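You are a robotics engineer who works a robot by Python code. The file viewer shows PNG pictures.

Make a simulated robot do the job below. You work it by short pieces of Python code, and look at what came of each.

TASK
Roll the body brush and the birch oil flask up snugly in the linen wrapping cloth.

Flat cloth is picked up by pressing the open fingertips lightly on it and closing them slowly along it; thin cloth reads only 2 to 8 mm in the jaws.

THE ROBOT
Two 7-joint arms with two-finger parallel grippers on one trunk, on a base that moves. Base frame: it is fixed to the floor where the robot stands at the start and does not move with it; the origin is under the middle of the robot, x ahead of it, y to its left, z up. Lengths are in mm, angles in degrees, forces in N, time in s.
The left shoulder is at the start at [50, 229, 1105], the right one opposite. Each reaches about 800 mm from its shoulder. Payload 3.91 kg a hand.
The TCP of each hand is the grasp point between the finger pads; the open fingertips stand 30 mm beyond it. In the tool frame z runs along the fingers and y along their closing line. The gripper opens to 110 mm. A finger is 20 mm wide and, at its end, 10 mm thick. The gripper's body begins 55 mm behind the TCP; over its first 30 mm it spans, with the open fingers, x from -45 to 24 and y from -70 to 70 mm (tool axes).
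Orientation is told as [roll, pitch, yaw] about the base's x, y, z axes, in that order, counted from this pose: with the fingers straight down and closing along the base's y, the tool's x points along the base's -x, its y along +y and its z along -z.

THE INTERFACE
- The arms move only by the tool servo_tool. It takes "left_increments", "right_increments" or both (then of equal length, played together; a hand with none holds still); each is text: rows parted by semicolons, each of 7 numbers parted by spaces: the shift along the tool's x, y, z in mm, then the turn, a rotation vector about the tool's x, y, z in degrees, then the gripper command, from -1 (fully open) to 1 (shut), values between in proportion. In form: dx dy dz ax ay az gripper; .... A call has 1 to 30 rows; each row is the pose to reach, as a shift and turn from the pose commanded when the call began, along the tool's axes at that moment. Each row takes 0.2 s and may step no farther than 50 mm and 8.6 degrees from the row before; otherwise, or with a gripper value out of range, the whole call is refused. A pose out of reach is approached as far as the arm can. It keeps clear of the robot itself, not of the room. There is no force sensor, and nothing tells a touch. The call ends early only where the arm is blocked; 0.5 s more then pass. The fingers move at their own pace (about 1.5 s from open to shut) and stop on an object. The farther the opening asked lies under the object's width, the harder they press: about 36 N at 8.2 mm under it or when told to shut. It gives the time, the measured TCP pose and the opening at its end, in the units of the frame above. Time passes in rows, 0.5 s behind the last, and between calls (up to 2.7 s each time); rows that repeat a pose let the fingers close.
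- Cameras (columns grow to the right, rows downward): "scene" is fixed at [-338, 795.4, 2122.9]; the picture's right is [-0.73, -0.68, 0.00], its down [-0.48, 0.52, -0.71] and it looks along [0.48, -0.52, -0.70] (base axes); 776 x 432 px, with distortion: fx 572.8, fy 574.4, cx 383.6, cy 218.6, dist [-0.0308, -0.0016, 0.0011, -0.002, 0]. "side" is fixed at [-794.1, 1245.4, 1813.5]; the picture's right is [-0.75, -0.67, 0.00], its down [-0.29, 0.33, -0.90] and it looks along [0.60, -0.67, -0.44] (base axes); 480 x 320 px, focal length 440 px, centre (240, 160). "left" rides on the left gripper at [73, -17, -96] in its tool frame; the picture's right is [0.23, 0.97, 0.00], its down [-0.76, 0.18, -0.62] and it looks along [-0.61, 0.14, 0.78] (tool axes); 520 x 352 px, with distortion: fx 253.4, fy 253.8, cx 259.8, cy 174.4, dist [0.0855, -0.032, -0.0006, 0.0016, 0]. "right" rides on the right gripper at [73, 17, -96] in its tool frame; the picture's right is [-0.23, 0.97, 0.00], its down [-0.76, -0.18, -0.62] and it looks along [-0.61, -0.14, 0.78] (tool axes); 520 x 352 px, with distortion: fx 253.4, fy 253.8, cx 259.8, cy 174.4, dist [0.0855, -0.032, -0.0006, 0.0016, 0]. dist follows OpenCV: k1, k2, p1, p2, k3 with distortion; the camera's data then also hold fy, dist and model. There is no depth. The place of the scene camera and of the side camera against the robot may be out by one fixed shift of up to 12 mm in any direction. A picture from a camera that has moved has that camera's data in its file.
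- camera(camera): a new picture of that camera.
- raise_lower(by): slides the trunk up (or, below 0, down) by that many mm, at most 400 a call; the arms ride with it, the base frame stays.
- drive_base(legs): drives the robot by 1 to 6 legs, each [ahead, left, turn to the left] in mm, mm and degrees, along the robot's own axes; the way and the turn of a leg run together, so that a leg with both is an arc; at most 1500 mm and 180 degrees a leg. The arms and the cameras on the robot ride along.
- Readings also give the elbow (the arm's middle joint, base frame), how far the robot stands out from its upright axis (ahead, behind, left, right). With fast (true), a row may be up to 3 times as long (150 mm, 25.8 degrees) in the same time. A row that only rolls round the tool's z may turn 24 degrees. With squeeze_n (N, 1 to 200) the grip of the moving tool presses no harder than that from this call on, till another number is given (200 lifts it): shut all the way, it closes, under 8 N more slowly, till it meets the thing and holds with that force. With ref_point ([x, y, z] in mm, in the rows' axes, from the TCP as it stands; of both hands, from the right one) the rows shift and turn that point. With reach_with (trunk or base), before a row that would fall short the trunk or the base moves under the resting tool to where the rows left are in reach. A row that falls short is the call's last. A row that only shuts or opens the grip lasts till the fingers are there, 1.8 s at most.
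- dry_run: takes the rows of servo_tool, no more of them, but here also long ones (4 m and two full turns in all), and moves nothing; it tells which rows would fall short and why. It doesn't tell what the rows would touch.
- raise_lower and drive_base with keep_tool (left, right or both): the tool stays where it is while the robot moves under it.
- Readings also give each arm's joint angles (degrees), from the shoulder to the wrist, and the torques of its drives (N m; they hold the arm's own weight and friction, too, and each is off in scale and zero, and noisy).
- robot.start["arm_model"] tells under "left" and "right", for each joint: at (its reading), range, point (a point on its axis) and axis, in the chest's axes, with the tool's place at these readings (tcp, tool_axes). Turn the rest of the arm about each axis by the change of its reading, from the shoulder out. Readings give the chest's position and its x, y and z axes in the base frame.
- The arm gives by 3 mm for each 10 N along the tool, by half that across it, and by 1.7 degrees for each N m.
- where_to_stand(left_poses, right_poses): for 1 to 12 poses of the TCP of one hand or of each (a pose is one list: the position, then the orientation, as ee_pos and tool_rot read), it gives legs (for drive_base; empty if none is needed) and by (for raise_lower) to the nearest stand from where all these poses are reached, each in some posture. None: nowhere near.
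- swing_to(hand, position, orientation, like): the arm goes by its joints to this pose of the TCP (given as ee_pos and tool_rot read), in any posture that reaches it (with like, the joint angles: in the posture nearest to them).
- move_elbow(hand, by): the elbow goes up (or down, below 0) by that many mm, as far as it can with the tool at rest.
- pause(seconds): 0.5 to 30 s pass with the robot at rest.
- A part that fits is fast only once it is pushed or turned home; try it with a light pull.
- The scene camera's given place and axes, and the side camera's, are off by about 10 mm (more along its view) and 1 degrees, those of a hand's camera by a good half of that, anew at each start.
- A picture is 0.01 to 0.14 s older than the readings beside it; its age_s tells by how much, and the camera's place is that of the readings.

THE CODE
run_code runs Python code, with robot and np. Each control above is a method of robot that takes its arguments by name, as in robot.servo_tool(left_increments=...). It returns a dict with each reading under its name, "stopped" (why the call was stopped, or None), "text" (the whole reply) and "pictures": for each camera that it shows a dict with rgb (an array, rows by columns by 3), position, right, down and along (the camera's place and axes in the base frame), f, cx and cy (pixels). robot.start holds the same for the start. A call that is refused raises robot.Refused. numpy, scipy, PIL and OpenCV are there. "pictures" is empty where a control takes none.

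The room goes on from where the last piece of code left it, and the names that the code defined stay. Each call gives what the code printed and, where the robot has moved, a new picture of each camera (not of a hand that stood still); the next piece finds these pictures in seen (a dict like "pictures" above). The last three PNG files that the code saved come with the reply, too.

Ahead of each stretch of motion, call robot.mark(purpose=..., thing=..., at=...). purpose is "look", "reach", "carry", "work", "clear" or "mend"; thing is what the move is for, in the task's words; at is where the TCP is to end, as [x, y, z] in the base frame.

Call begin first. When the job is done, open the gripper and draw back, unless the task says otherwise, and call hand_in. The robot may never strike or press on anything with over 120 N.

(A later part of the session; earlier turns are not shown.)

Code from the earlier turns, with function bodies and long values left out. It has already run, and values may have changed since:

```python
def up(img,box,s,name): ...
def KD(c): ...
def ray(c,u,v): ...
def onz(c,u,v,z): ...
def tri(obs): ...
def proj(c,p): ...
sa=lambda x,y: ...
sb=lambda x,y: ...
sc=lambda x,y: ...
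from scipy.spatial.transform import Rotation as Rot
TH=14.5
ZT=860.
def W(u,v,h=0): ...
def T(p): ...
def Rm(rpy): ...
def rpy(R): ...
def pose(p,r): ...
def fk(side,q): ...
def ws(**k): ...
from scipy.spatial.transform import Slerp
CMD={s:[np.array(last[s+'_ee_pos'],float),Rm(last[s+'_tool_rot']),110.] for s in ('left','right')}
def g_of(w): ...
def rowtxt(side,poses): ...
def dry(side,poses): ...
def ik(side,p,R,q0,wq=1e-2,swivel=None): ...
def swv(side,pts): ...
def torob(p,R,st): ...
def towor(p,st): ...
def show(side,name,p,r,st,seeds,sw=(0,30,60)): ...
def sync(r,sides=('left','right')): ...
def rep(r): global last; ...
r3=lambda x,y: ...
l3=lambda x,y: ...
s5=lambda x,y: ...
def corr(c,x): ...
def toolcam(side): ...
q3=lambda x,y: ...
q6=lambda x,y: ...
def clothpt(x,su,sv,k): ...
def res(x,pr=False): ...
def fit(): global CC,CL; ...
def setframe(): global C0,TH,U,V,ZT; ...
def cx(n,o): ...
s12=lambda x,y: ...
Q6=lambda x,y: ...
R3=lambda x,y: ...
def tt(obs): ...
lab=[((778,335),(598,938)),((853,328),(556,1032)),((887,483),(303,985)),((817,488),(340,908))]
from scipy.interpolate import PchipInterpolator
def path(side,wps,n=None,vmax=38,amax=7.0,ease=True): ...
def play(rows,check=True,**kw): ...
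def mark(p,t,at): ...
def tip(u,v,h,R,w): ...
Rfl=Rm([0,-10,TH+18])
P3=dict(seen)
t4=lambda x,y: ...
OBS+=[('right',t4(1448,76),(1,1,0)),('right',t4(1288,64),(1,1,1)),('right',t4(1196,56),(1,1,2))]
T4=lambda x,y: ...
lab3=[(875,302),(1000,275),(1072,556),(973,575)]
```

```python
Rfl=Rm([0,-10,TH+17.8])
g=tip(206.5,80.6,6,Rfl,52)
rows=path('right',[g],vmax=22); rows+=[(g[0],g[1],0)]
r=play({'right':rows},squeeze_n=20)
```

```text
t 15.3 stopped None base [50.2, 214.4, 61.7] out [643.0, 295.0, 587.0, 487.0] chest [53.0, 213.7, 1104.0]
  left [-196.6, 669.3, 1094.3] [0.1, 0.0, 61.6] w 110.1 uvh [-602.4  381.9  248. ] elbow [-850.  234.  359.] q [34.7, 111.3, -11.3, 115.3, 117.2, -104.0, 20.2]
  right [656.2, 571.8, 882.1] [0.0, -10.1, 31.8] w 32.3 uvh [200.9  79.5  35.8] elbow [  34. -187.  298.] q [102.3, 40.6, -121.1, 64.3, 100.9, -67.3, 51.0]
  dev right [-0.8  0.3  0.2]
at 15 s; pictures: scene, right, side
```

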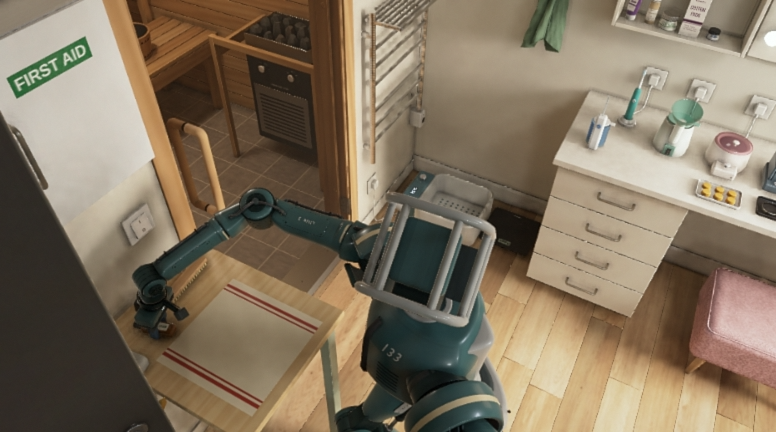

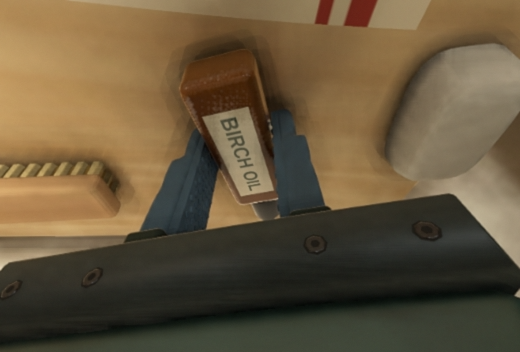

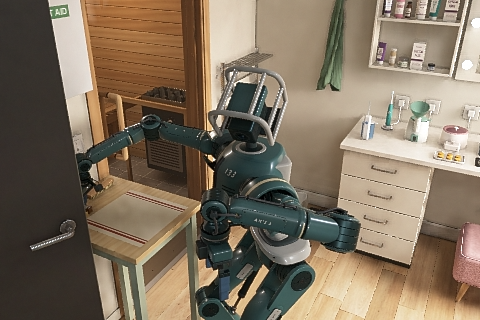

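```python
Rp=Rm([0,-10,TH+90])
dst=tip(-20.5,14,7.5,Rp,0)
mark('carry','birch oil flask',dst[0])
wps=[tip(198,79,42,Rm([0,-10,TH+20]),0),tip(90,46,62,Rm([0,-10,TH+56]),0),tip(-15,15,38,Rp,0),dst]
r=play({'right':path('right',wps,vmax=32,amax=6)})
```

```text
t 19.2 stopped None base [50.2, 214.4, 61.7] out [449.0, 295.0, 587.0, 564.0] chest [53.0, 213.6, 1103.4]
  left [-196.7, 669.3, 1094.2] [0.1, 0.0, 61.6] w 110.1 uvh [-602.5  381.9  247.9] elbow [-852.  232.  358.] q [34.6, 111.3, -11.1, 115.3, 117.3, -104.0, 20.2]
  right [457.9, 449.5, 882.7] [-0.1, -10.0, 104.3] w 32.2 uvh [-21.3   9.2  36.4] elbow [  27. -302.  307.] q [113.3, 61.8, -124.3, 122.1, 89.4, -63.3, 15.1]
  dev right [-0.8  0.2 -0.7]
at 19 s; pictures: scene, right, side
```

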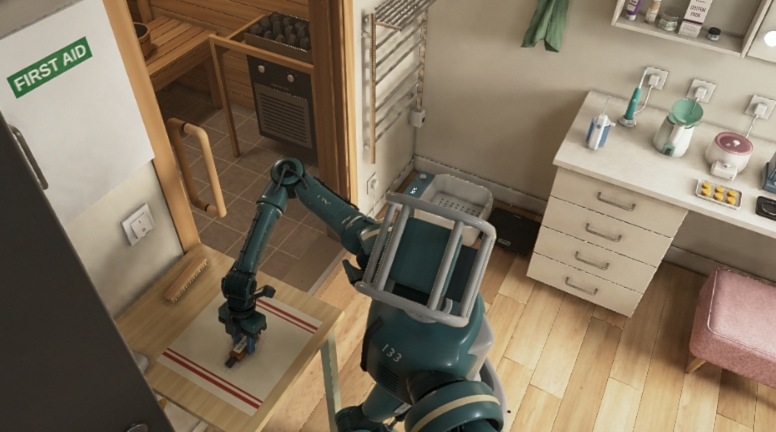

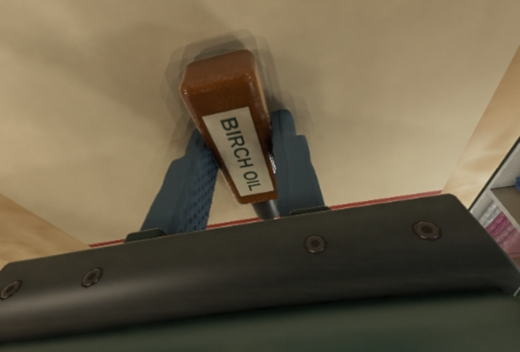

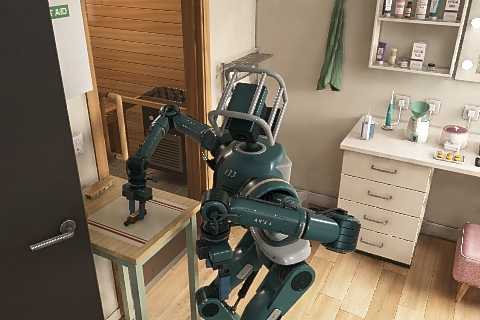

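```python
P4=dict(seen)
up(P4['scene']['rgb'],(100,150,260,330),7,'a.png')
up(P3['right']['rgb'],(0,150,260,270),6,'b.png')
up(P4['side']['rgb'],(60,80,160,220),9,'c.png')
```

```text
at 19 s; pictures: a.png, b.png, c.png
```

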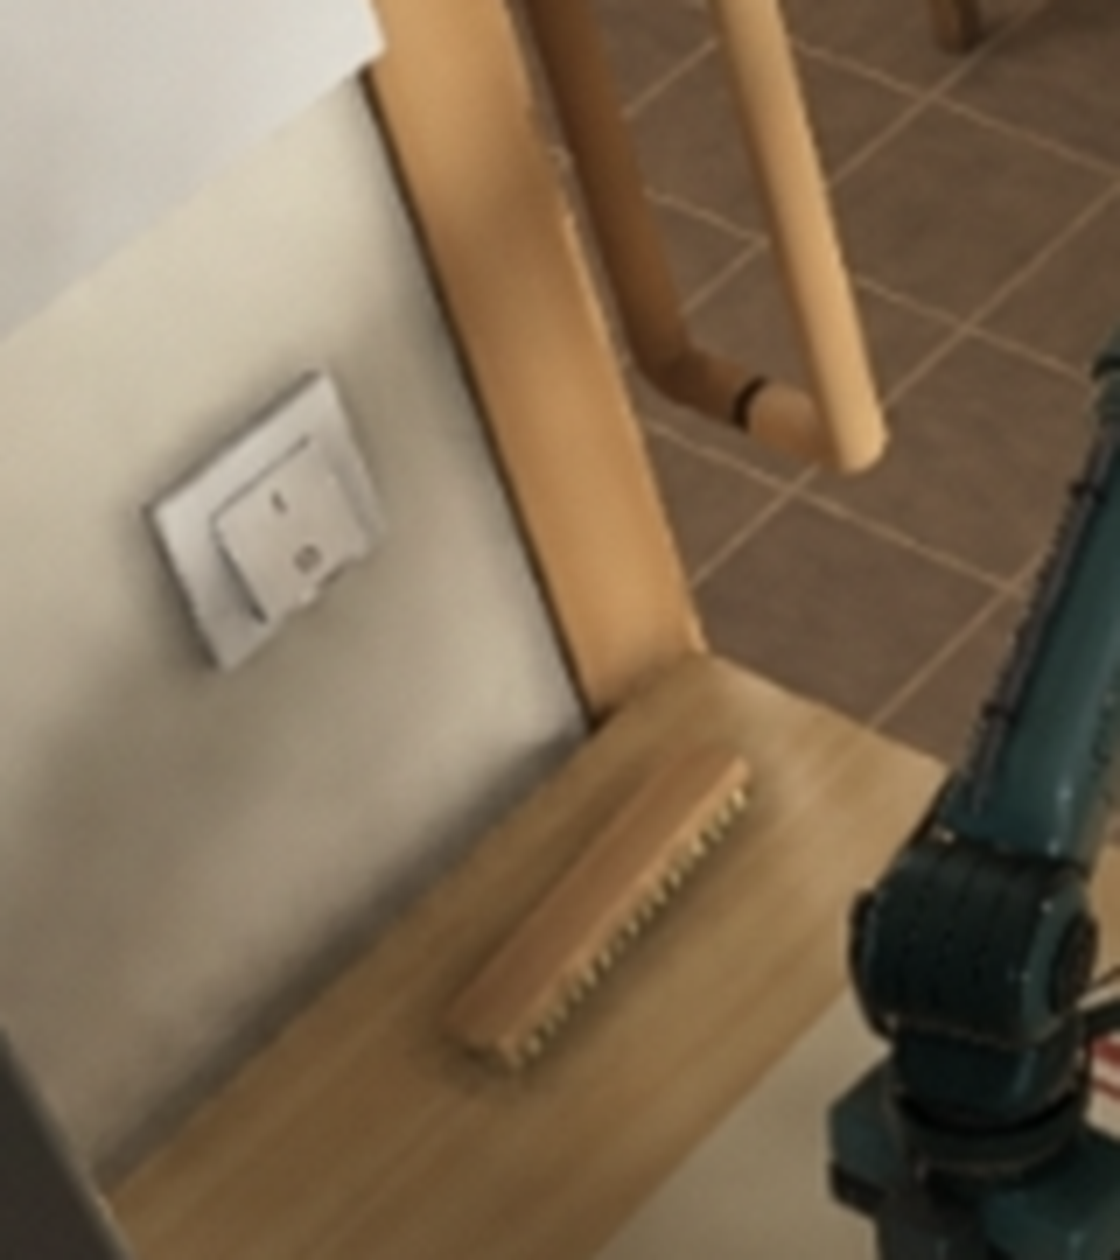

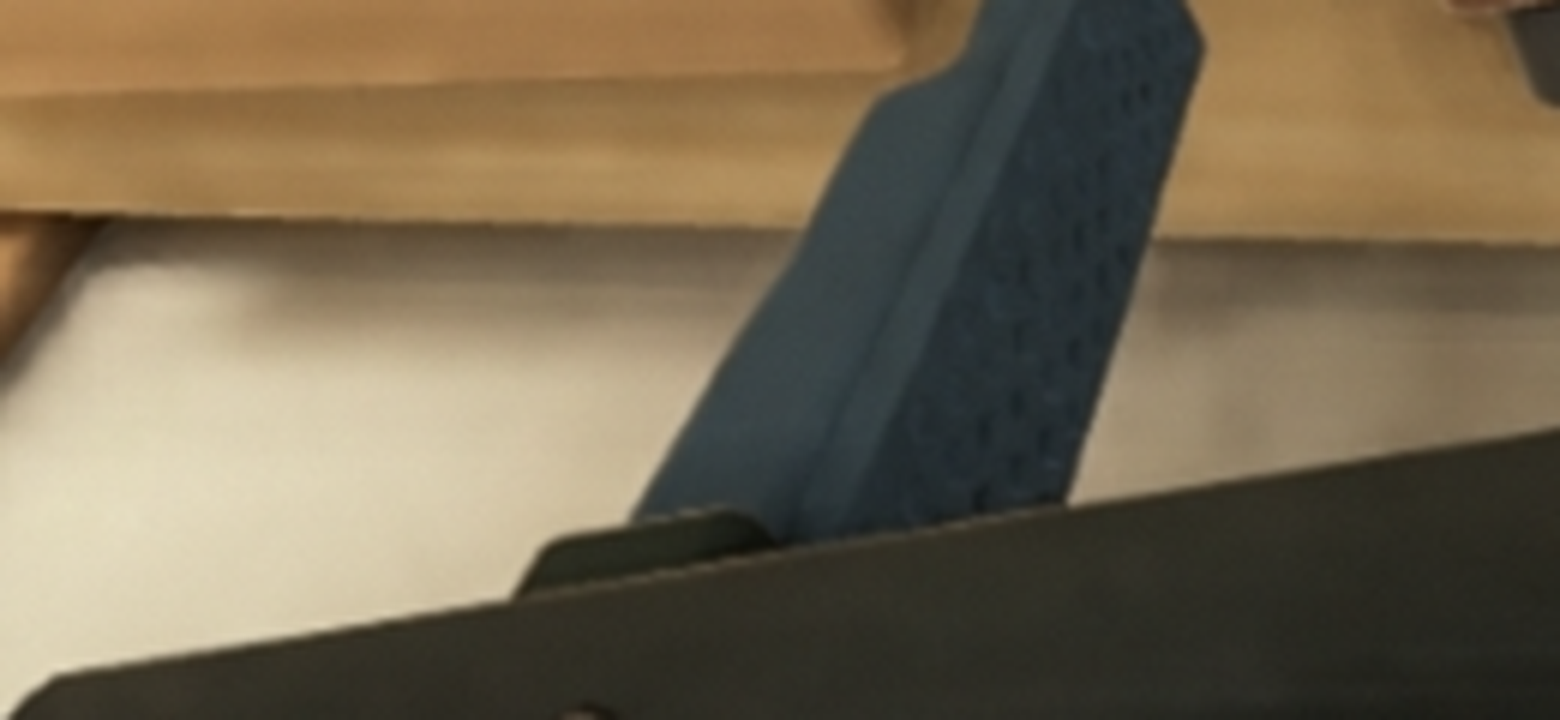

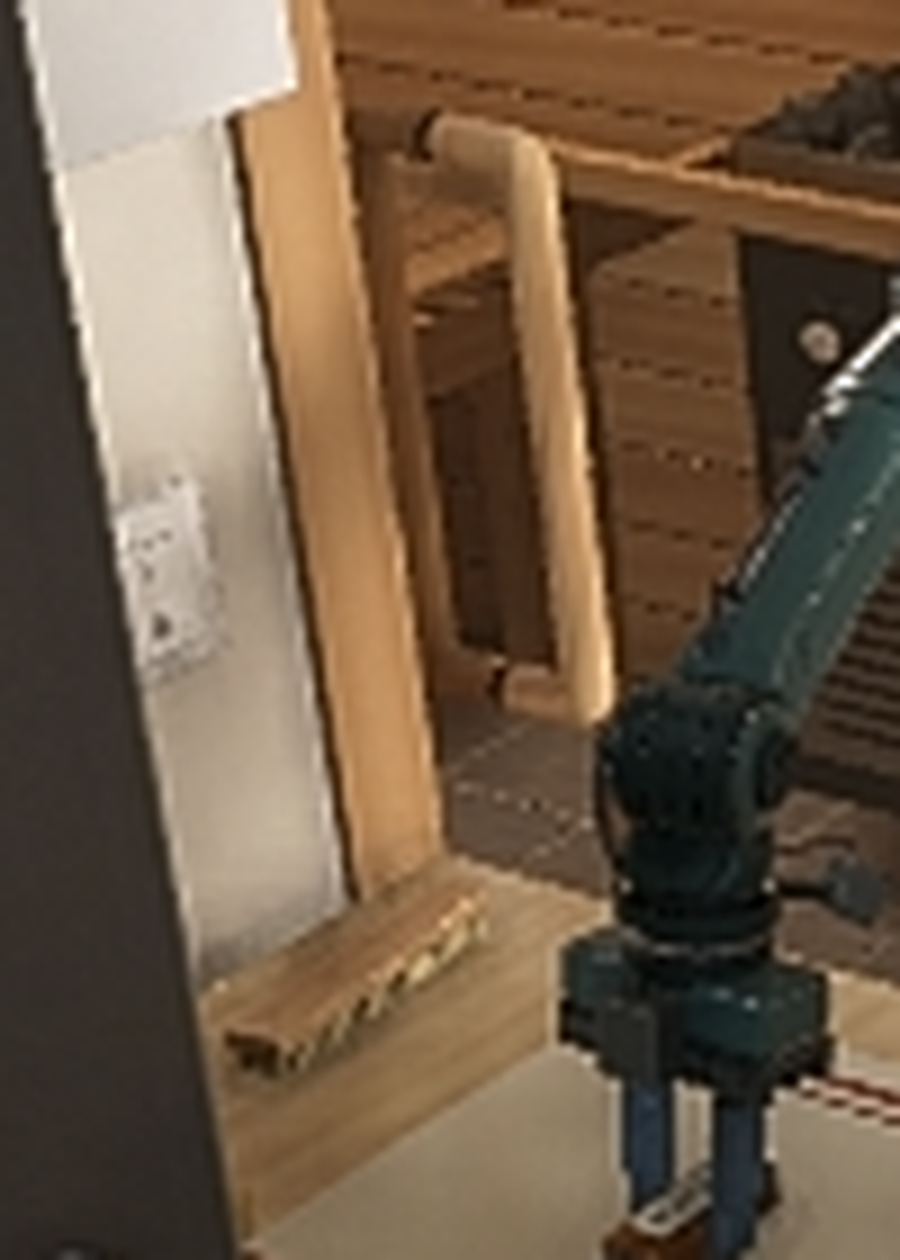

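```python
s7=lambda x,y:cx('scene',(P4['scene'],100+x/7-.5,150+y/7-.5))
d9=lambda x,y:cx('side',(P4['side'],60+x/9-.5,80+y/9-.5))
b6=lambda x,y:cx('right',(P3['right'],x/6-.5,150+y/6-.5))
def onu(o,u):
    p,d=ray(*o); a=T(p); b=T(p+d)-a; return a+b*(u-a[0])/b[0]
print('table far edge',[T(onz(*o,ZT-1)) for o in (s7(100,1200),s7(590,735),s7(705,650),b6(100,216),b6(1500,243))])
print('frame left edge',tt([s7(590,705),b6(60,260)]))
for u in (335,345,355,365): print(u,'frame', onu(s7(597,715),u),onu(d9(362,890),u),onu(b6(5,340),u),'| wall line',onu(s7(585,725),u+12),onu(b6(5,385),u+12))
print('switch',[onu(s7(*p),345) for p in [(155,515),(325,375),(385,530),(228,668)]])
print('cabinet corner',tt([s7(385,50),d9(298,90)]),[onu(s7(385,50),u) for u in (230,260,290)])
print('handle',tt([s7(860,450),d9(595,710)]),tt([s7(750,402),d9(497,680)]))
```

```text
table far edge [array([333.7, 117.7,  -1. ]), array([ 332.8, -149.2,   -1. ]), array([ 323.2, -209.4,   -1. ]), array([ 328.2, -145.3,   -1. ]), array([327.9,  91.1,  -1. ])]
frame left edge (array([ 348.2, -164.7,   -6. ]), [0.4, 0.4])
335 frame [ 335.  -157.     2.6] [ 335.  -161.5    2.4] [ 335.  -152.    19.5] | wall line [ 347.  -158.   -11.4] [ 347.  -158.4   20.5]
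345 frame [ 345.  -163.7   -9.6] [ 345.  -170.7   -4.6] [ 345.  -161.5   12.8] | wall line [ 357.  -164.6  -23.6] [ 357.  -167.7   14.1]
355 frame [ 355.  -170.4  -21.8] [ 355.  -179.8  -11.6] [ 355.  -171.     6.1] | wall line [ 367.  -171.2  -35.8] [ 367.  -177.     7.8]
365 frame [ 365.  -177.1  -34. ] [ 365.  -189.   -18.6] [ 365.  -180.5   -0.6] | wall line [ 377.  -177.8  -48. ] [ 377.  -186.3    1.4]
switch [array([345. , -21.3, 240. ]), array([ 345. , -104.1,  239.7]), array([ 345. , -103.6,  157.6]), array([345. , -22.6, 157. ])]
cabinet corner (array([214.9, -87.2, 458. ]), [1.3, 1.3]) [array([230. , -96. , 445.8]), array([ 260. , -116.4,  419.3]), array([ 290. , -136.8,  392.7])]
handle (array([ 299.6, -301.3,   50.6]), [2.3, 2.3]) (array([ 356.4, -294.9,   58. ]), [0.2, 0.2])
at 19 s; pictures: none, as the robot has not moved
```

```python
Rb=Rm([-10,0,TH+95.6])
pre=tip(249,-127,62,Rb,50)
mark('reach','body brush',tip(259,-126,7.5,Rb,48)[0])
p0,R_,_=CMD['right']
rows=[(p0,R_,50)]
CMD['right'][2]=50
rows+=path('right',[tip(-19,8,45,Rp,50),tip(90,-50,72,Rm([-4,-6,TH+92]),50),pre],vmax=36)
r=play({'right':rows})
```

```text
t 22.8 stopped None base [50.2, 214.4, 61.7] out [530.0, 295.0, 588.0, 585.0] chest [52.2, 212.5, 1106.3]
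  left [-196.6, 669.3, 1094.3] [0.1, 0.0, 61.6] w 110.1 uvh [-602.4  381.9  248. ] elbow [-852.  230.  362.] q [35.0, 111.2, -11.7, 115.5, 117.1, -103.8, 20.2]
  right [748.4, 381.9, 935.9] [-9.9, -0.1, 109.9] w 50.3 uvh [ 244.  -127.2   89.6] elbow [  15. -358.  300.] q [116.6, 71.9, -122.0, 79.9, 91.6, -78.2, -41.9]
  dev right [ 0.1  0.4 -2. ]
at 23 s; pictures: scene, right, side
```

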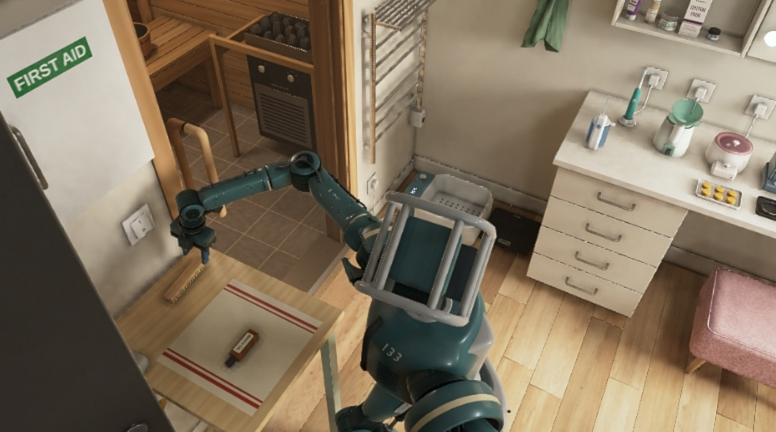

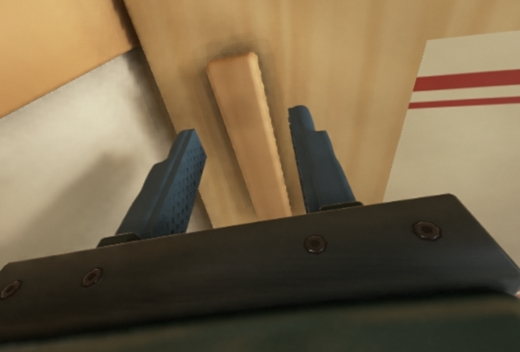

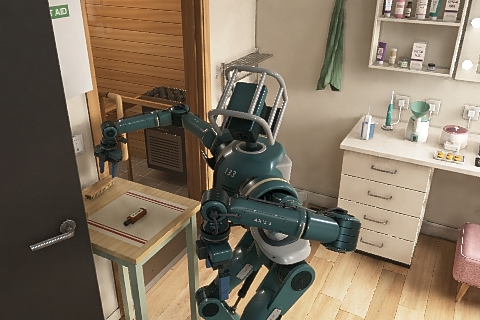

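```python
P5=dict(seen)
up(P5['right']['rgb'],(130,0,520,230),4,'a.png')
up(P5['scene']['rgb'],(200,310,290,385),14,'b.png')
```

```text
at 23 s; pictures: a.png, b.png
```

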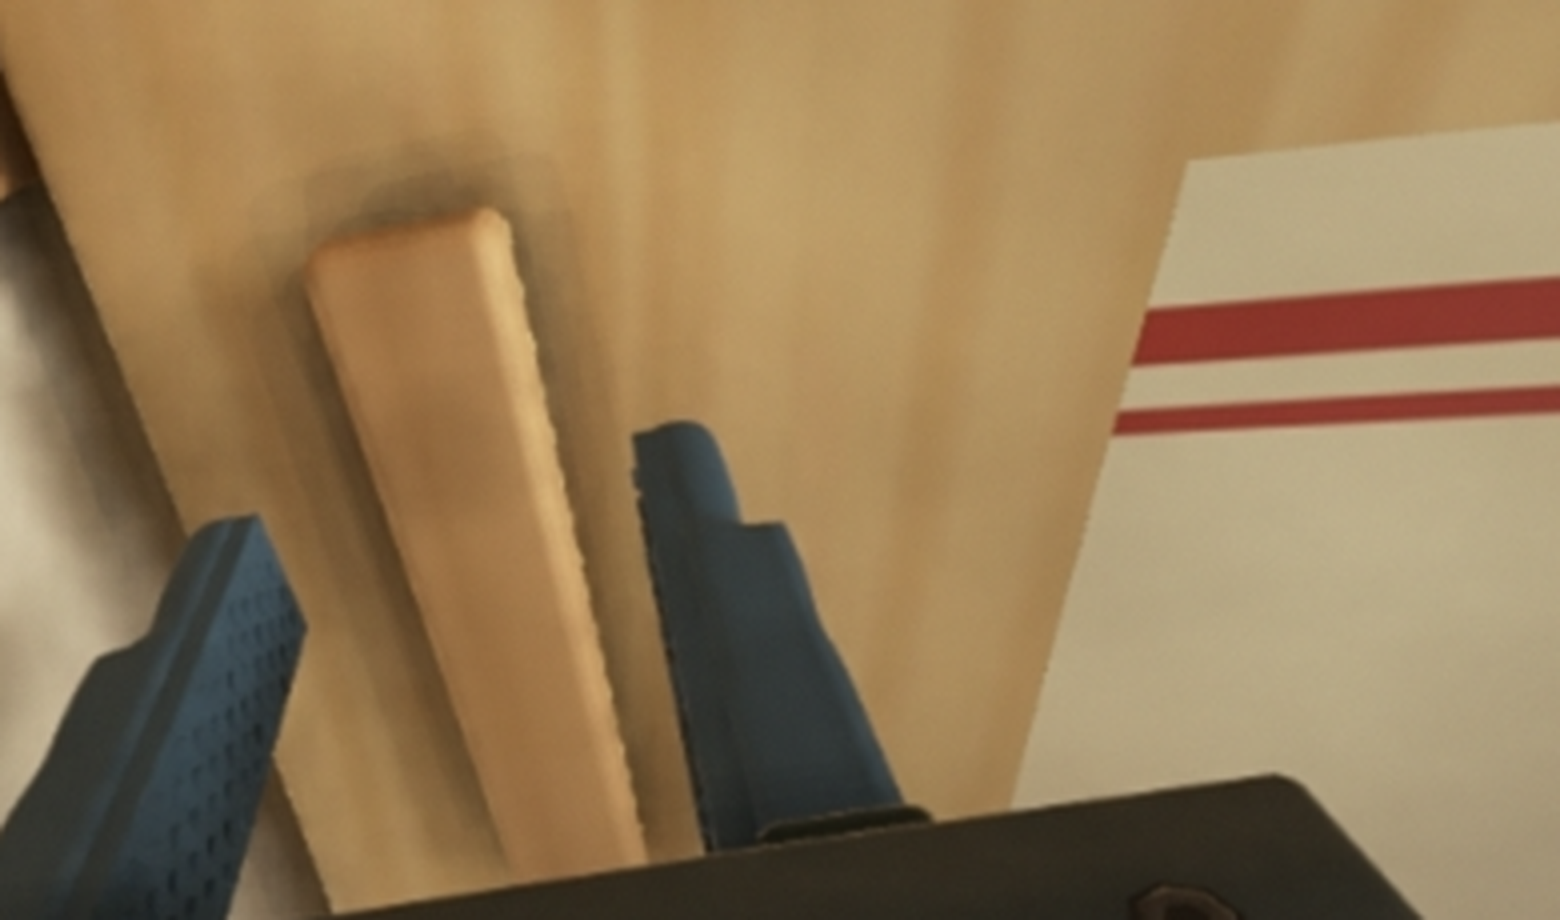

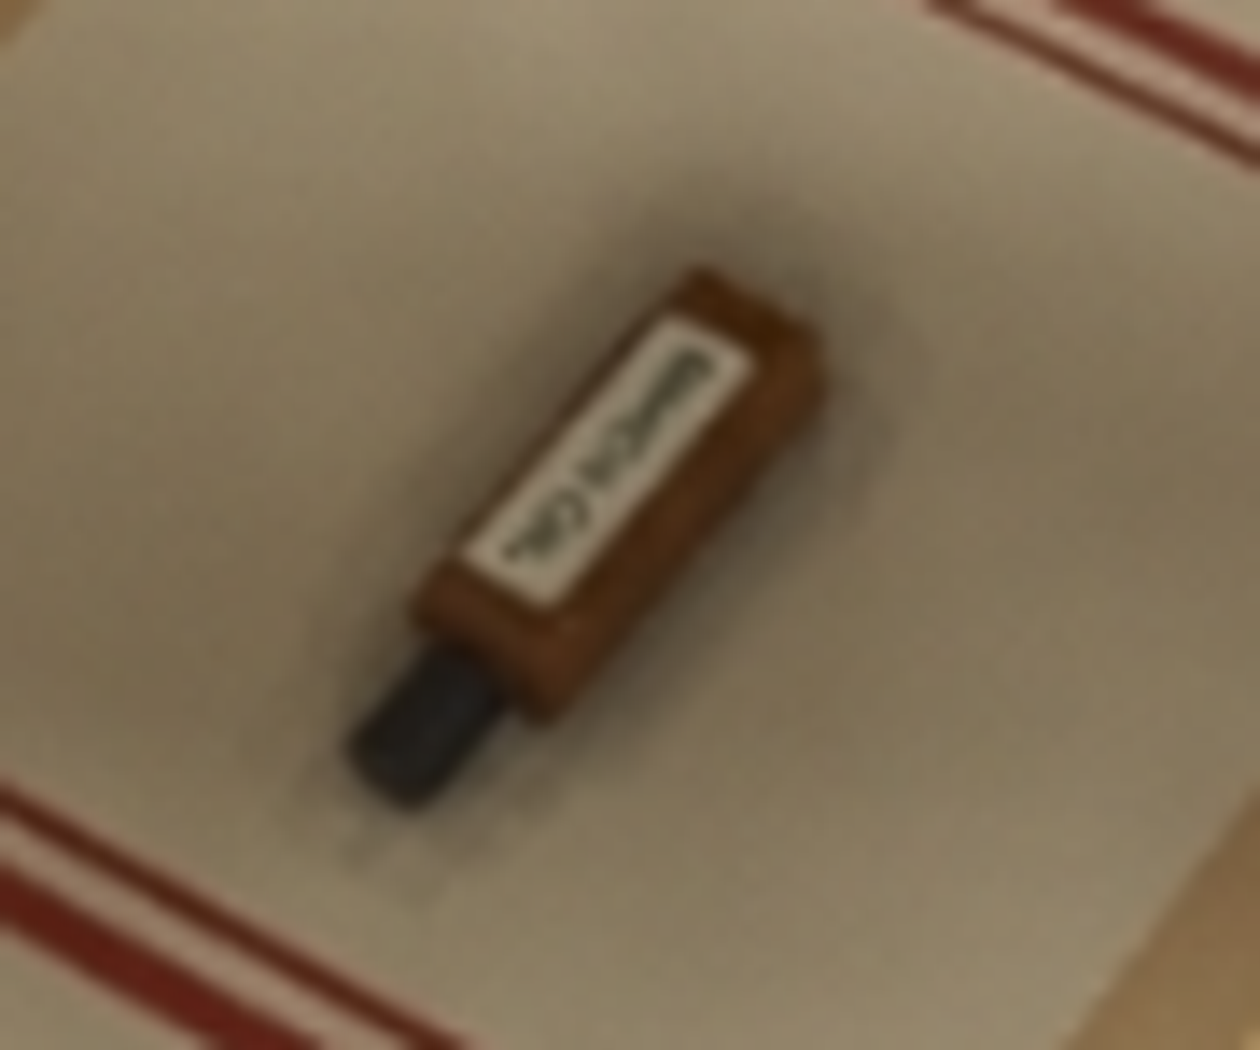

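```python
u4=lambda x,y:(P5['right'],130+x/4-.5,y/4-.5)
print('before refit corner',T(onz(*cx('right',u4(1188,160)),ZT)))
OBS+=[('right',u4(1188,160),(1,-1,0)),('right',u4(1140,339),(1,-1,1)),('right',u4(1116,424),(1,-1,2))]
s=fit(); setframe()
U4=lambda x,y:cx('right',u4(x,y))
print('brush far top',[T(onz(*U4(*p),ZT+21))[:2] for p in [(306,265),(512,875)]],'near top',[T(onz(*U4(*p),ZT+22))[:2] for p in [(487,225),(625,860)]],'near low',[T(onz(*U4(*p),ZT+5))[:2] for p in [(510,225),(645,860)]])
s14=lambda x,y:cx('scene',(P5['scene'],200+x/14-.5,310+y/14-.5))
pts=np.array([T(onz(*s14(*p),ZT+25))[:2] for p in [(670,315),(757,362),(545,607),(462,553)]]); print(pts,pts.mean(0))
print([T(onz(*s14(*p),ZT+22))[:2] for p in [(700,265),(815,335),(410,605)]],T(onz(*s14(375,775),ZT+13)))
```

```text
before refit corner [ 150.4 -148.6    0. ]
cloth [480.7 446.2  14.2 299.  299.1 846.8  25.2  39.6] sd [0.4 0.4 0.1 0.5 0.5 0.6 0.2 0.2] cost 34.755259574446455
{'scene': array([-3.4,  1.2,  9.1, -0.7,  0.2, -0.4]), 'side': array([-6.1,  5. , -4.9, -0.3,  0.1,  0.2]), 'left': array([-0.3, -2.3,  5.2,  0. , -0.3, -0.1]), 'right': array([ 8. ,  1.9,  3.7, -0.2,  0.4,  0.1])}
brush far top [array([ 276.2, -153.2]), array([263.3,  -9.8])] near top [array([ 246.8, -156.9]), array([235.2, -18.3])] near low [array([ 247., -152.]), array([232.8,   1.2])]
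[[-11.3 -17. ]
 [-31.3 -16.7]
 [-30.1  42.1]
 [-10.2  40.6]] [-20.7  12.2]
[array([ -7.7, -29.6]), array([-35.4, -27.8]), array([-7.3, 52.2])] [-18.9  78.5  13. ]
at 23 s; pictures: none, as the robot has not moved
```

```python
Rb=Rm([-10,0,TH+95.2])
g=tip(259.5,-126,7.5,Rb,46)
rows=path('right',[g],vmax=20); rows+=[(g[0],g[1],0)]
r=play({'right':rows},squeeze_n=28)
```

```text
t 25.6 stopped None base [50.2, 214.4, 61.7] out [539.0, 295.0, 588.0, 590.0] chest [52.2, 212.6, 1106.3]
  left [-196.6, 669.4, 1094.3] [0.1, 0.0, 61.6] w 110.1 uvh [-601.9  382.5  247.5] elbow [-852.  231.  362.] q [35.0, 111.2, -11.7, 115.5, 117.1, -103.8, 20.2]
  right [758.4, 387.4, 885.7] [-10.1, -0.2, 109.3] w 0.2 uvh [ 254.7 -125.2   38.9] elbow [  24. -344.  289.] q [108.5, 69.8, -122.2, 76.1, 92.4, -70.4, -42.3]
  dev right [0.1 1.4 1.9]
at 26 s; pictures: scene, right, side
```

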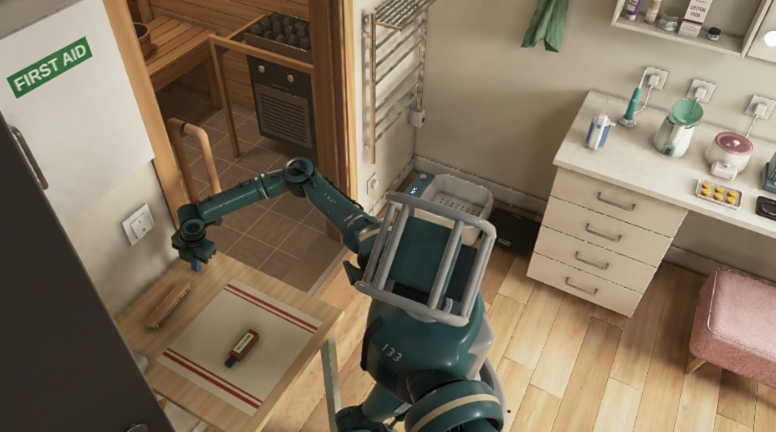

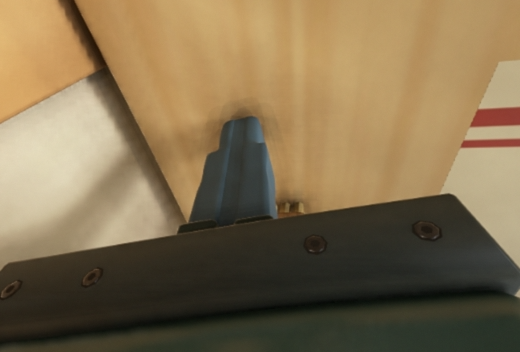

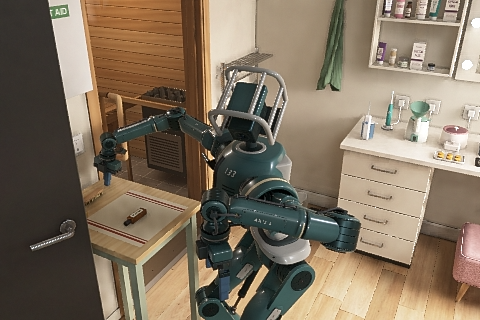

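```python
P6=dict(seen)
up(P6['scene']['rgb'],(120,245,220,350),12,'a.png')
up(P6['side']['rgb'],(75,160,165,240),12,'b.png')
up(P6['right']['rgb'],(180,90,380,240),6,'c.png')
print(r['right_joint torques'])
```

```text
[9.36, -4.17, 5.4, 0.8, -0.12, 0.32, -0.25]
at 26 s; pictures: a.png, b.png, c.png
```

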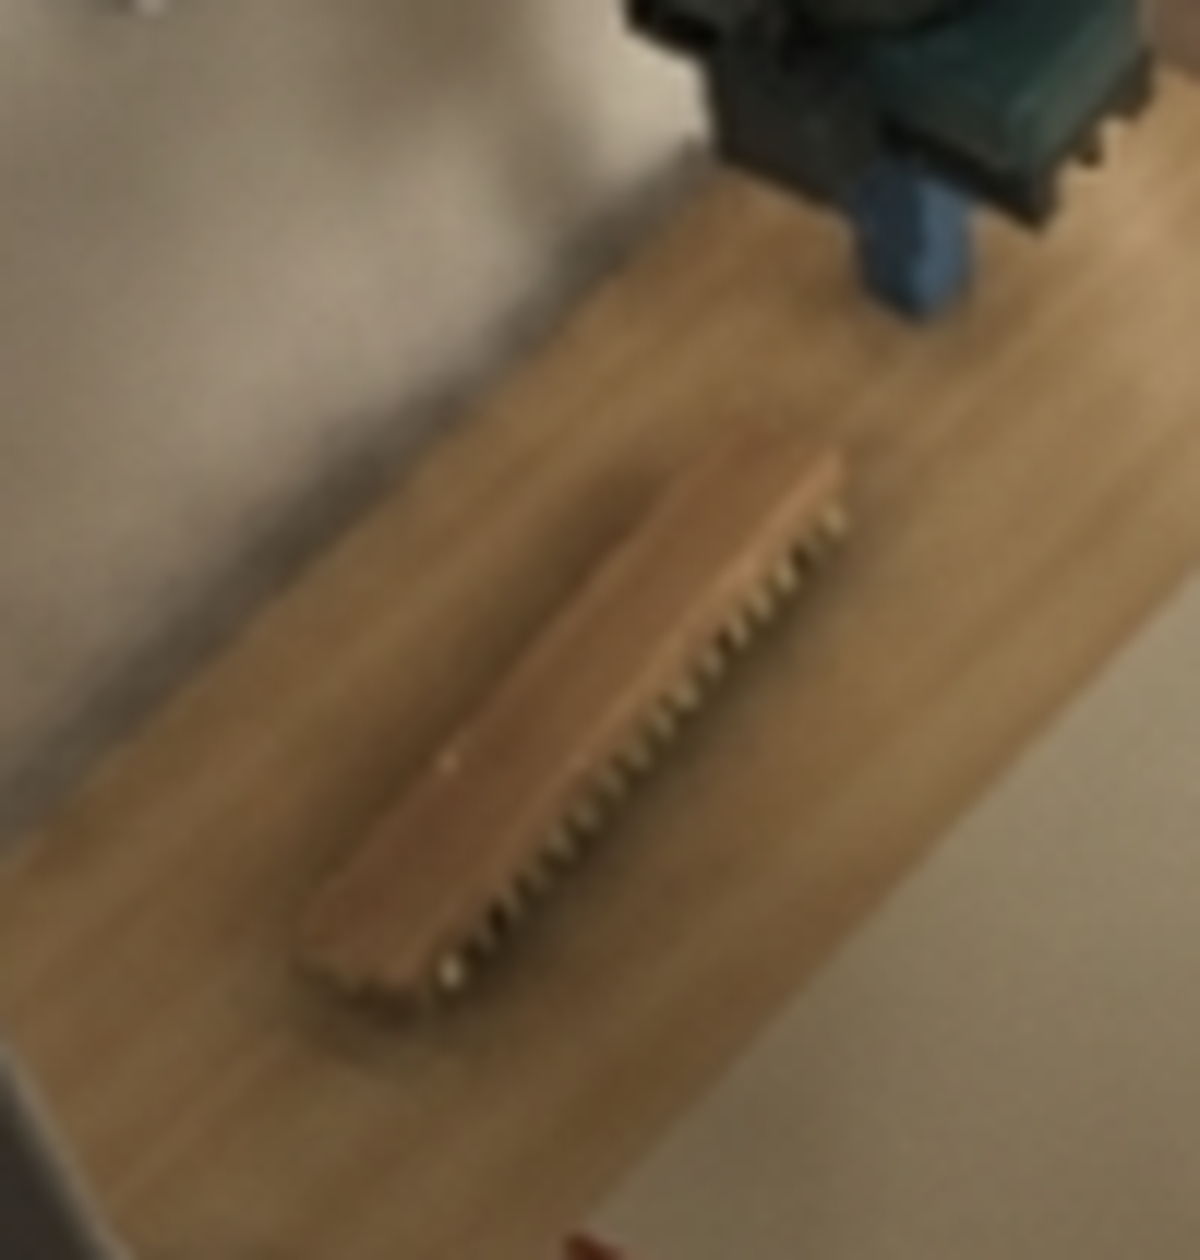

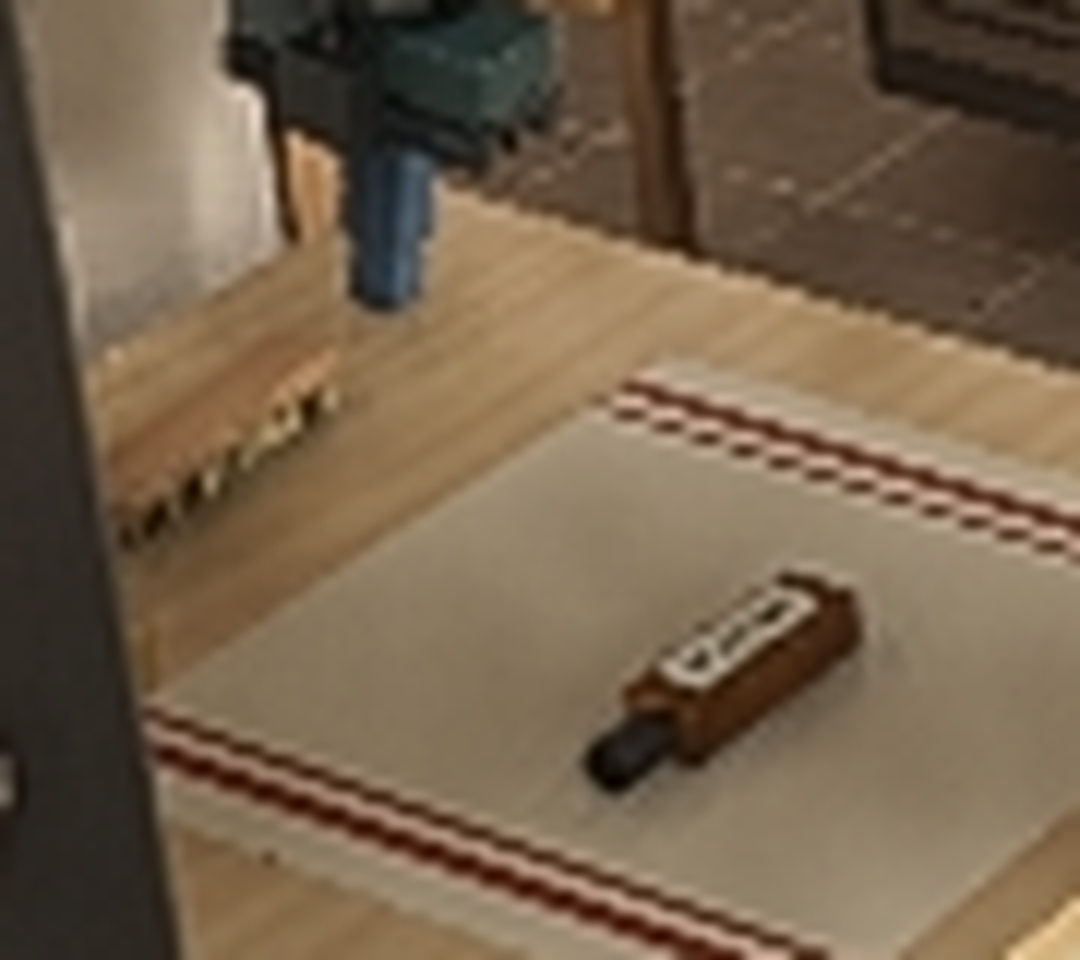

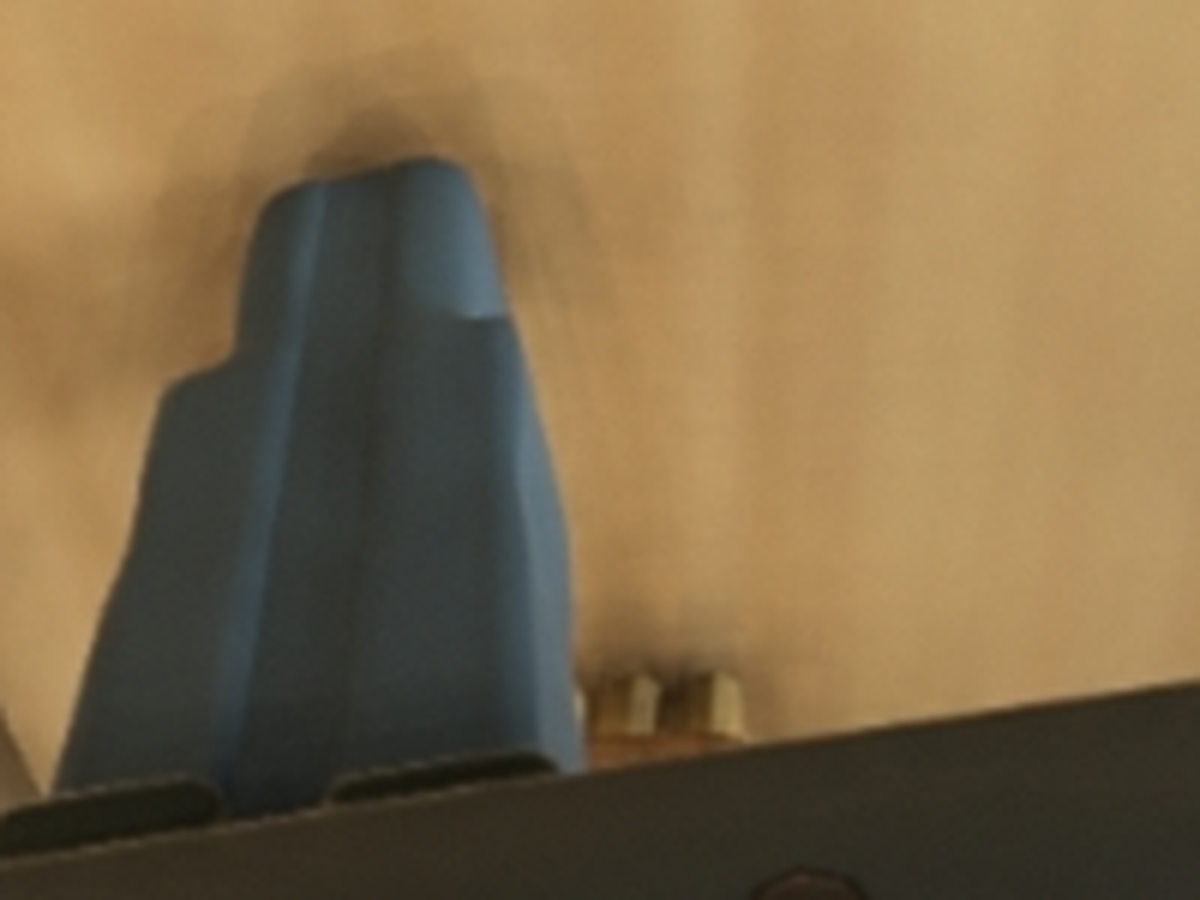

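```python
w12=lambda x,y:cx('scene',(P6['scene'],120+x/12-.5,245+y/12-.5))
new=np.array([T(onz(*w12(*p),ZT+21))[:2] for p in [(297,935),(405,982),(838,455),(740,425)]])
old=np.array([T(onz(*s12(*p),ZT+21))[:2] for p in [(520,610),(618,655),(1030,160),(935,135)]])
print(new,new.mean(0));print(old,old.mean(0))
for a in (new,old):
    d=(a[0]+a[1]-a[2]-a[3])/2; print(np.degrees(np.arctan2(d[1],d[0])),np.linalg.norm(d))
c6=lambda x,y:cx('right',(P6['right'],180+x/6-.5,90+y/6-.5))
print('bristle feet',[T(onz(*c6(*p),ZT-1)) for p in [(735,675),(640,678)]])
print('tip check',proj(corr(P6['right'],CC['right']),np.array(r['right_ee_pos'])+Rm(r['right_tool_rot'])@[10,0,30]),180+375/6,90+170/6)
pt=np.array(r['right_ee_pos'])+Rm(r['right_tool_rot'])@[-10,0,30]
print('scene tip',(proj(corr(P6['scene'],CC['scene']),pt)[0]-[119.5,244.5])*12)
# brush height: match the end corner between hand views
print(tt([T4(600,643),Q6(535,515),s12(520,610)]),tt([U4(306,265),R3(457,668),s12(935,135)]),tt([U4(487,222),s12(1030,160)]))
```

```text
[[242.7  89.1]
 [213.5  86.5]
 [230.7 -67.9]
 [256.4 -63.5]] [235.8  11.1]
[[ 262.9    0.6]
 [ 234.8   -0.9]
 [ 252.  -157.8]
 [ 277.1 -152.7]] [256.7 -77.7]
95.7573665160248 154.32603974067604
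95.76859556259747 155.92435356083095
bristle feet [array([230.2, -63.3,  -1. ]), array([241.4, -62.3,  -1. ])]
tip check [[237.6 120.6]] 242.5 118.33333333333333
scene tip [894.5 302.5]
(array([263.4,   0.2,  19.7]), [0.6, 0.3, 0.4]) (array([ 276.6, -155.5,   18.1]), [3.1, 5.5, 2.8]) (array([ 247.9, -156.7,   23.9]), [1.8, 1.8])
at 26 s; pictures: none, as the robot has not moved
```

```python
Rb=Rm([0,0,TH+95.7])
mark('mend','body brush',tip(237,-17,2,Rb,50)[0])
rows=path('right',[tip(246,-100,34,Rm([-6,0,TH+95.5]),30),tip(236,-22,42,Rb,54)],vmax=26)
r=play({'right':rows})
P7={k:robot.camera(camera=k)['pictures'][k] for k in ('right',)}
up(P7['right']['rgb'],(100,0,400,230),4,'a.png')
```

```text
t 27.6 stopped None base [50.2, 214.4, 61.7] out [612.0, 295.0, 588.0, 526.0] chest [52.2, 212.6, 1106.3]
  left [-196.7, 669.3, 1094.3] [0.1, 0.0, 61.6] w 110.1 uvh [-602.   382.5  247.5] elbow [-852.  231.  362.] q [35.0, 111.2, -11.7, 115.5, 117.1, -103.8, 20.2]
  right [713.7, 484.1, 917.7] [0.0, 0.1, 110.1] w 53.7 uvh [235.1 -20.5  70.9] elbow [  36. -244.  298.] q [103.2, 50.9, -115.3, 58.9, 104.9, -81.8, -43.4]
  dev right [-1.2  1.3 -1.1]
at 28 s; pictures: scene, right, side, a.png
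```

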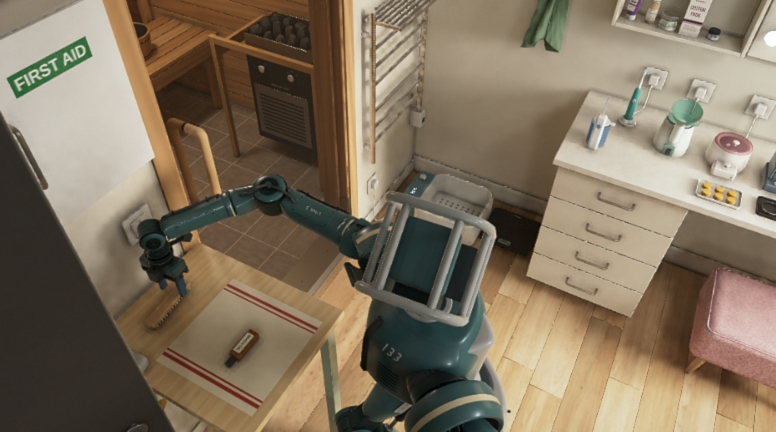

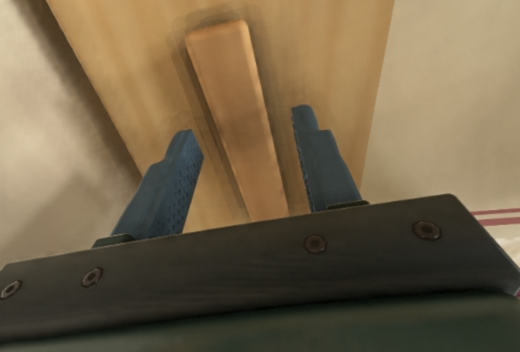

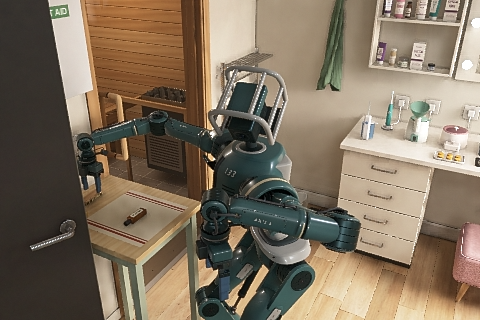

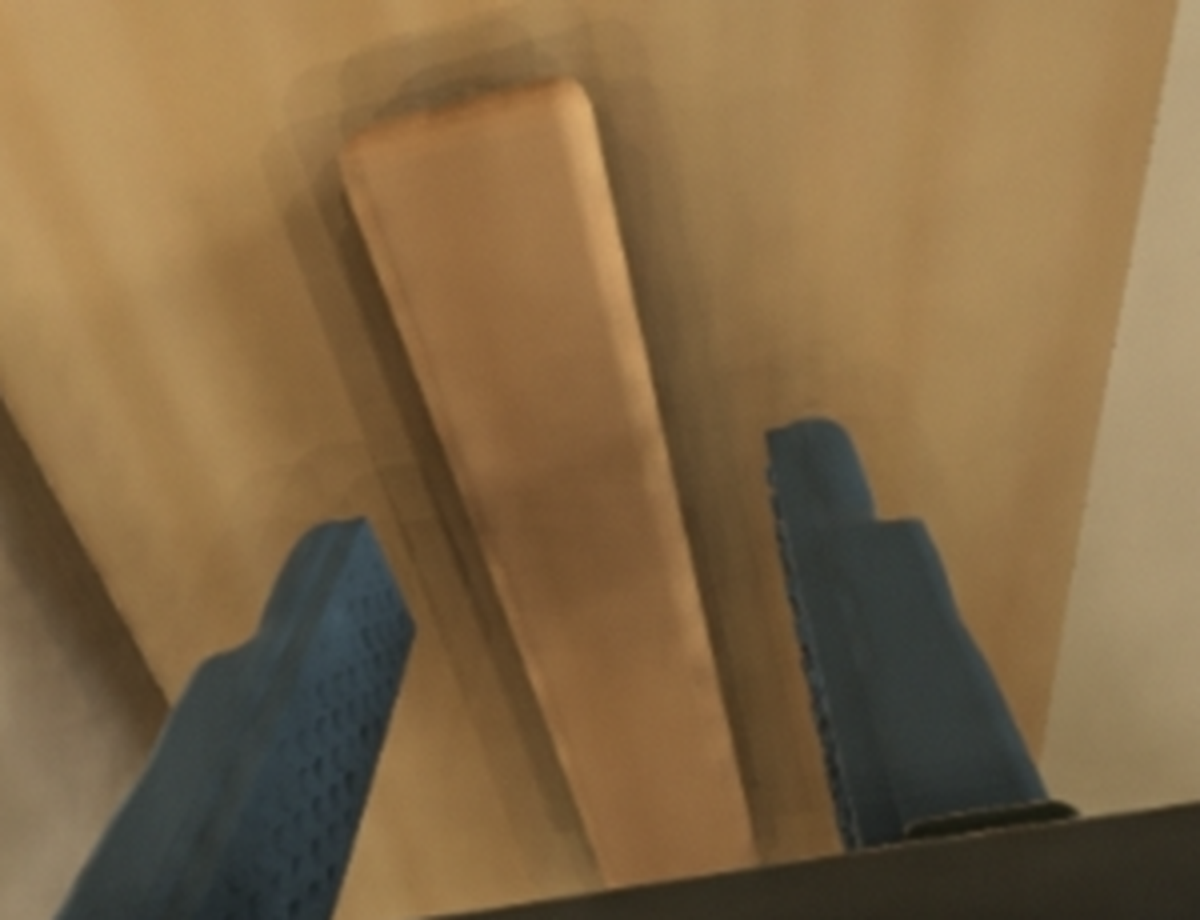

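```python
v4=lambda x,y:cx('right',(P7['right'],100+x/4-.5,y/4-.5))
a=np.array([T(onz(*v4(*p),ZT+19))[:2] for p in [(340,160),(608,885),(588,95),(757,862)]]); print(a)
m0=(a[0]+a[2])/2; m1=(a[1]+a[3])/2; d=m1-m0; ang=np.degrees(np.arctan2(d[1],d[0])); print(m0,m1,ang)
endv=T(onz(*v4(455,108),ZT+15)); print('end',endv)
vg=endv[1]+51; ug=m0[0]+(vg-m0[1])*d[0]/d[1]; print(ug,vg)
Rb=Rm([0,0,TH+ang])
g=tip(ug+.5,vg-.8,2.5,Rb,42)
rows=path('right',[g],vmax=16); rows+=[(g[0],g[1],38),(g[0],g[1],0)]
r=play({'right':rows},squeeze_n=7)
```

```text
[[257.2 -64.2]
 [243.7  75.8]
 [225.2 -67.4]
 [211.9  72.8]]
[241.2 -65.8] [227.8  74.3] 95.47174405250806
end [242.2 -67.5  15. ]
236.4969872644021 -16.45299559737613
t 30.3 stopped None base [50.2, 214.4, 61.7] out [614.0, 295.0, 588.0, 522.0] chest [52.5, 213.0, 1105.4]
  left [-196.8, 669.3, 1094.3] [0.1, 0.0, 61.6] w 110.1 uvh [-602.1  382.5  247.5] elbow [-853.  236.  357.] q [34.8, 111.2, -11.4, 115.4, 117.2, -104.0, 20.2]
  right [712.8, 487.1, 879.1] [0.0, 0.0, 109.6] w 32.8 uvh [235.  -17.3  32.3] elbow [  39. -237.  285.] q [99.8, 49.8, -117.4, 57.7, 106.2, -77.0, -43.4]
  dev right [-1.9 -0.6 -0.2]
at 30 s; pictures: scene, right, side
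```

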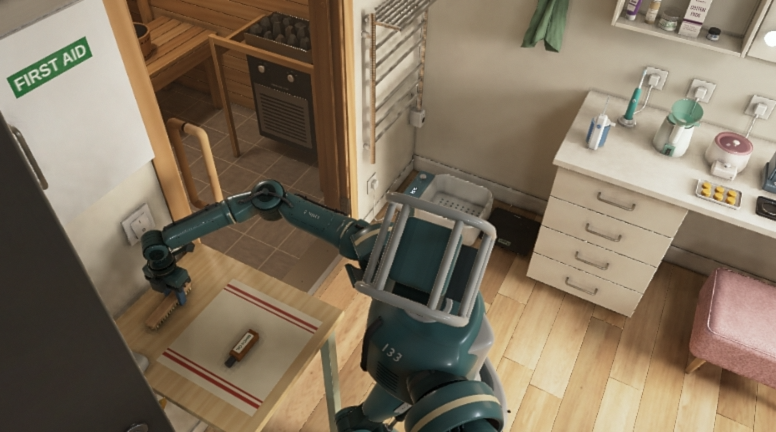

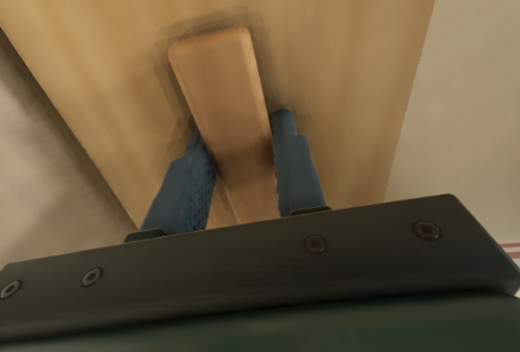

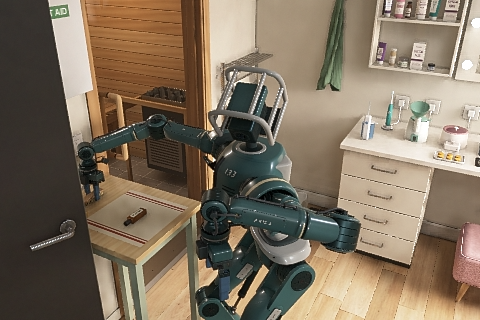

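```python
Rq=Rm([0,0,TH+90])
mark('carry','body brush',tip(13,-44,4,Rq,0)[0])
wps=[tip(228,-18,26,Rb,0),tip(125,-32,40,Rm([0,0,TH+92]),0),tip(36,-44,22,Rq,0),tip(20,-44.5,11,Rq,0)]
r=play({'right':path('right',wps,vmax=26)},squeeze_n=10)
```

```text
t 33.3 stopped None base [50.2, 214.4, 61.7] out [447.0, 295.0, 587.0, 579.0] chest [52.6, 212.8, 1102.3]
  left [-196.6, 669.3, 1094.4] [0.1, 0.0, 61.6] w 110.1 uvh [-601.9  382.5  247.6] elbow [-854.  234.  355.] q [34.3, 111.3, -10.6, 115.0, 117.4, -104.3, 20.2]
  right [513.6, 408.8, 886.5] [0.1, -0.1, 104.5] w 32.8 uvh [ 22.7 -44.4  39.7] elbow [  20. -338.  300.] q [114.5, 67.8, -123.8, 117.1, 93.5, -76.1, 3.3]
  dev right [ 2.6  0.8 -1.3]
at 33 s; pictures: scene, right, side
```

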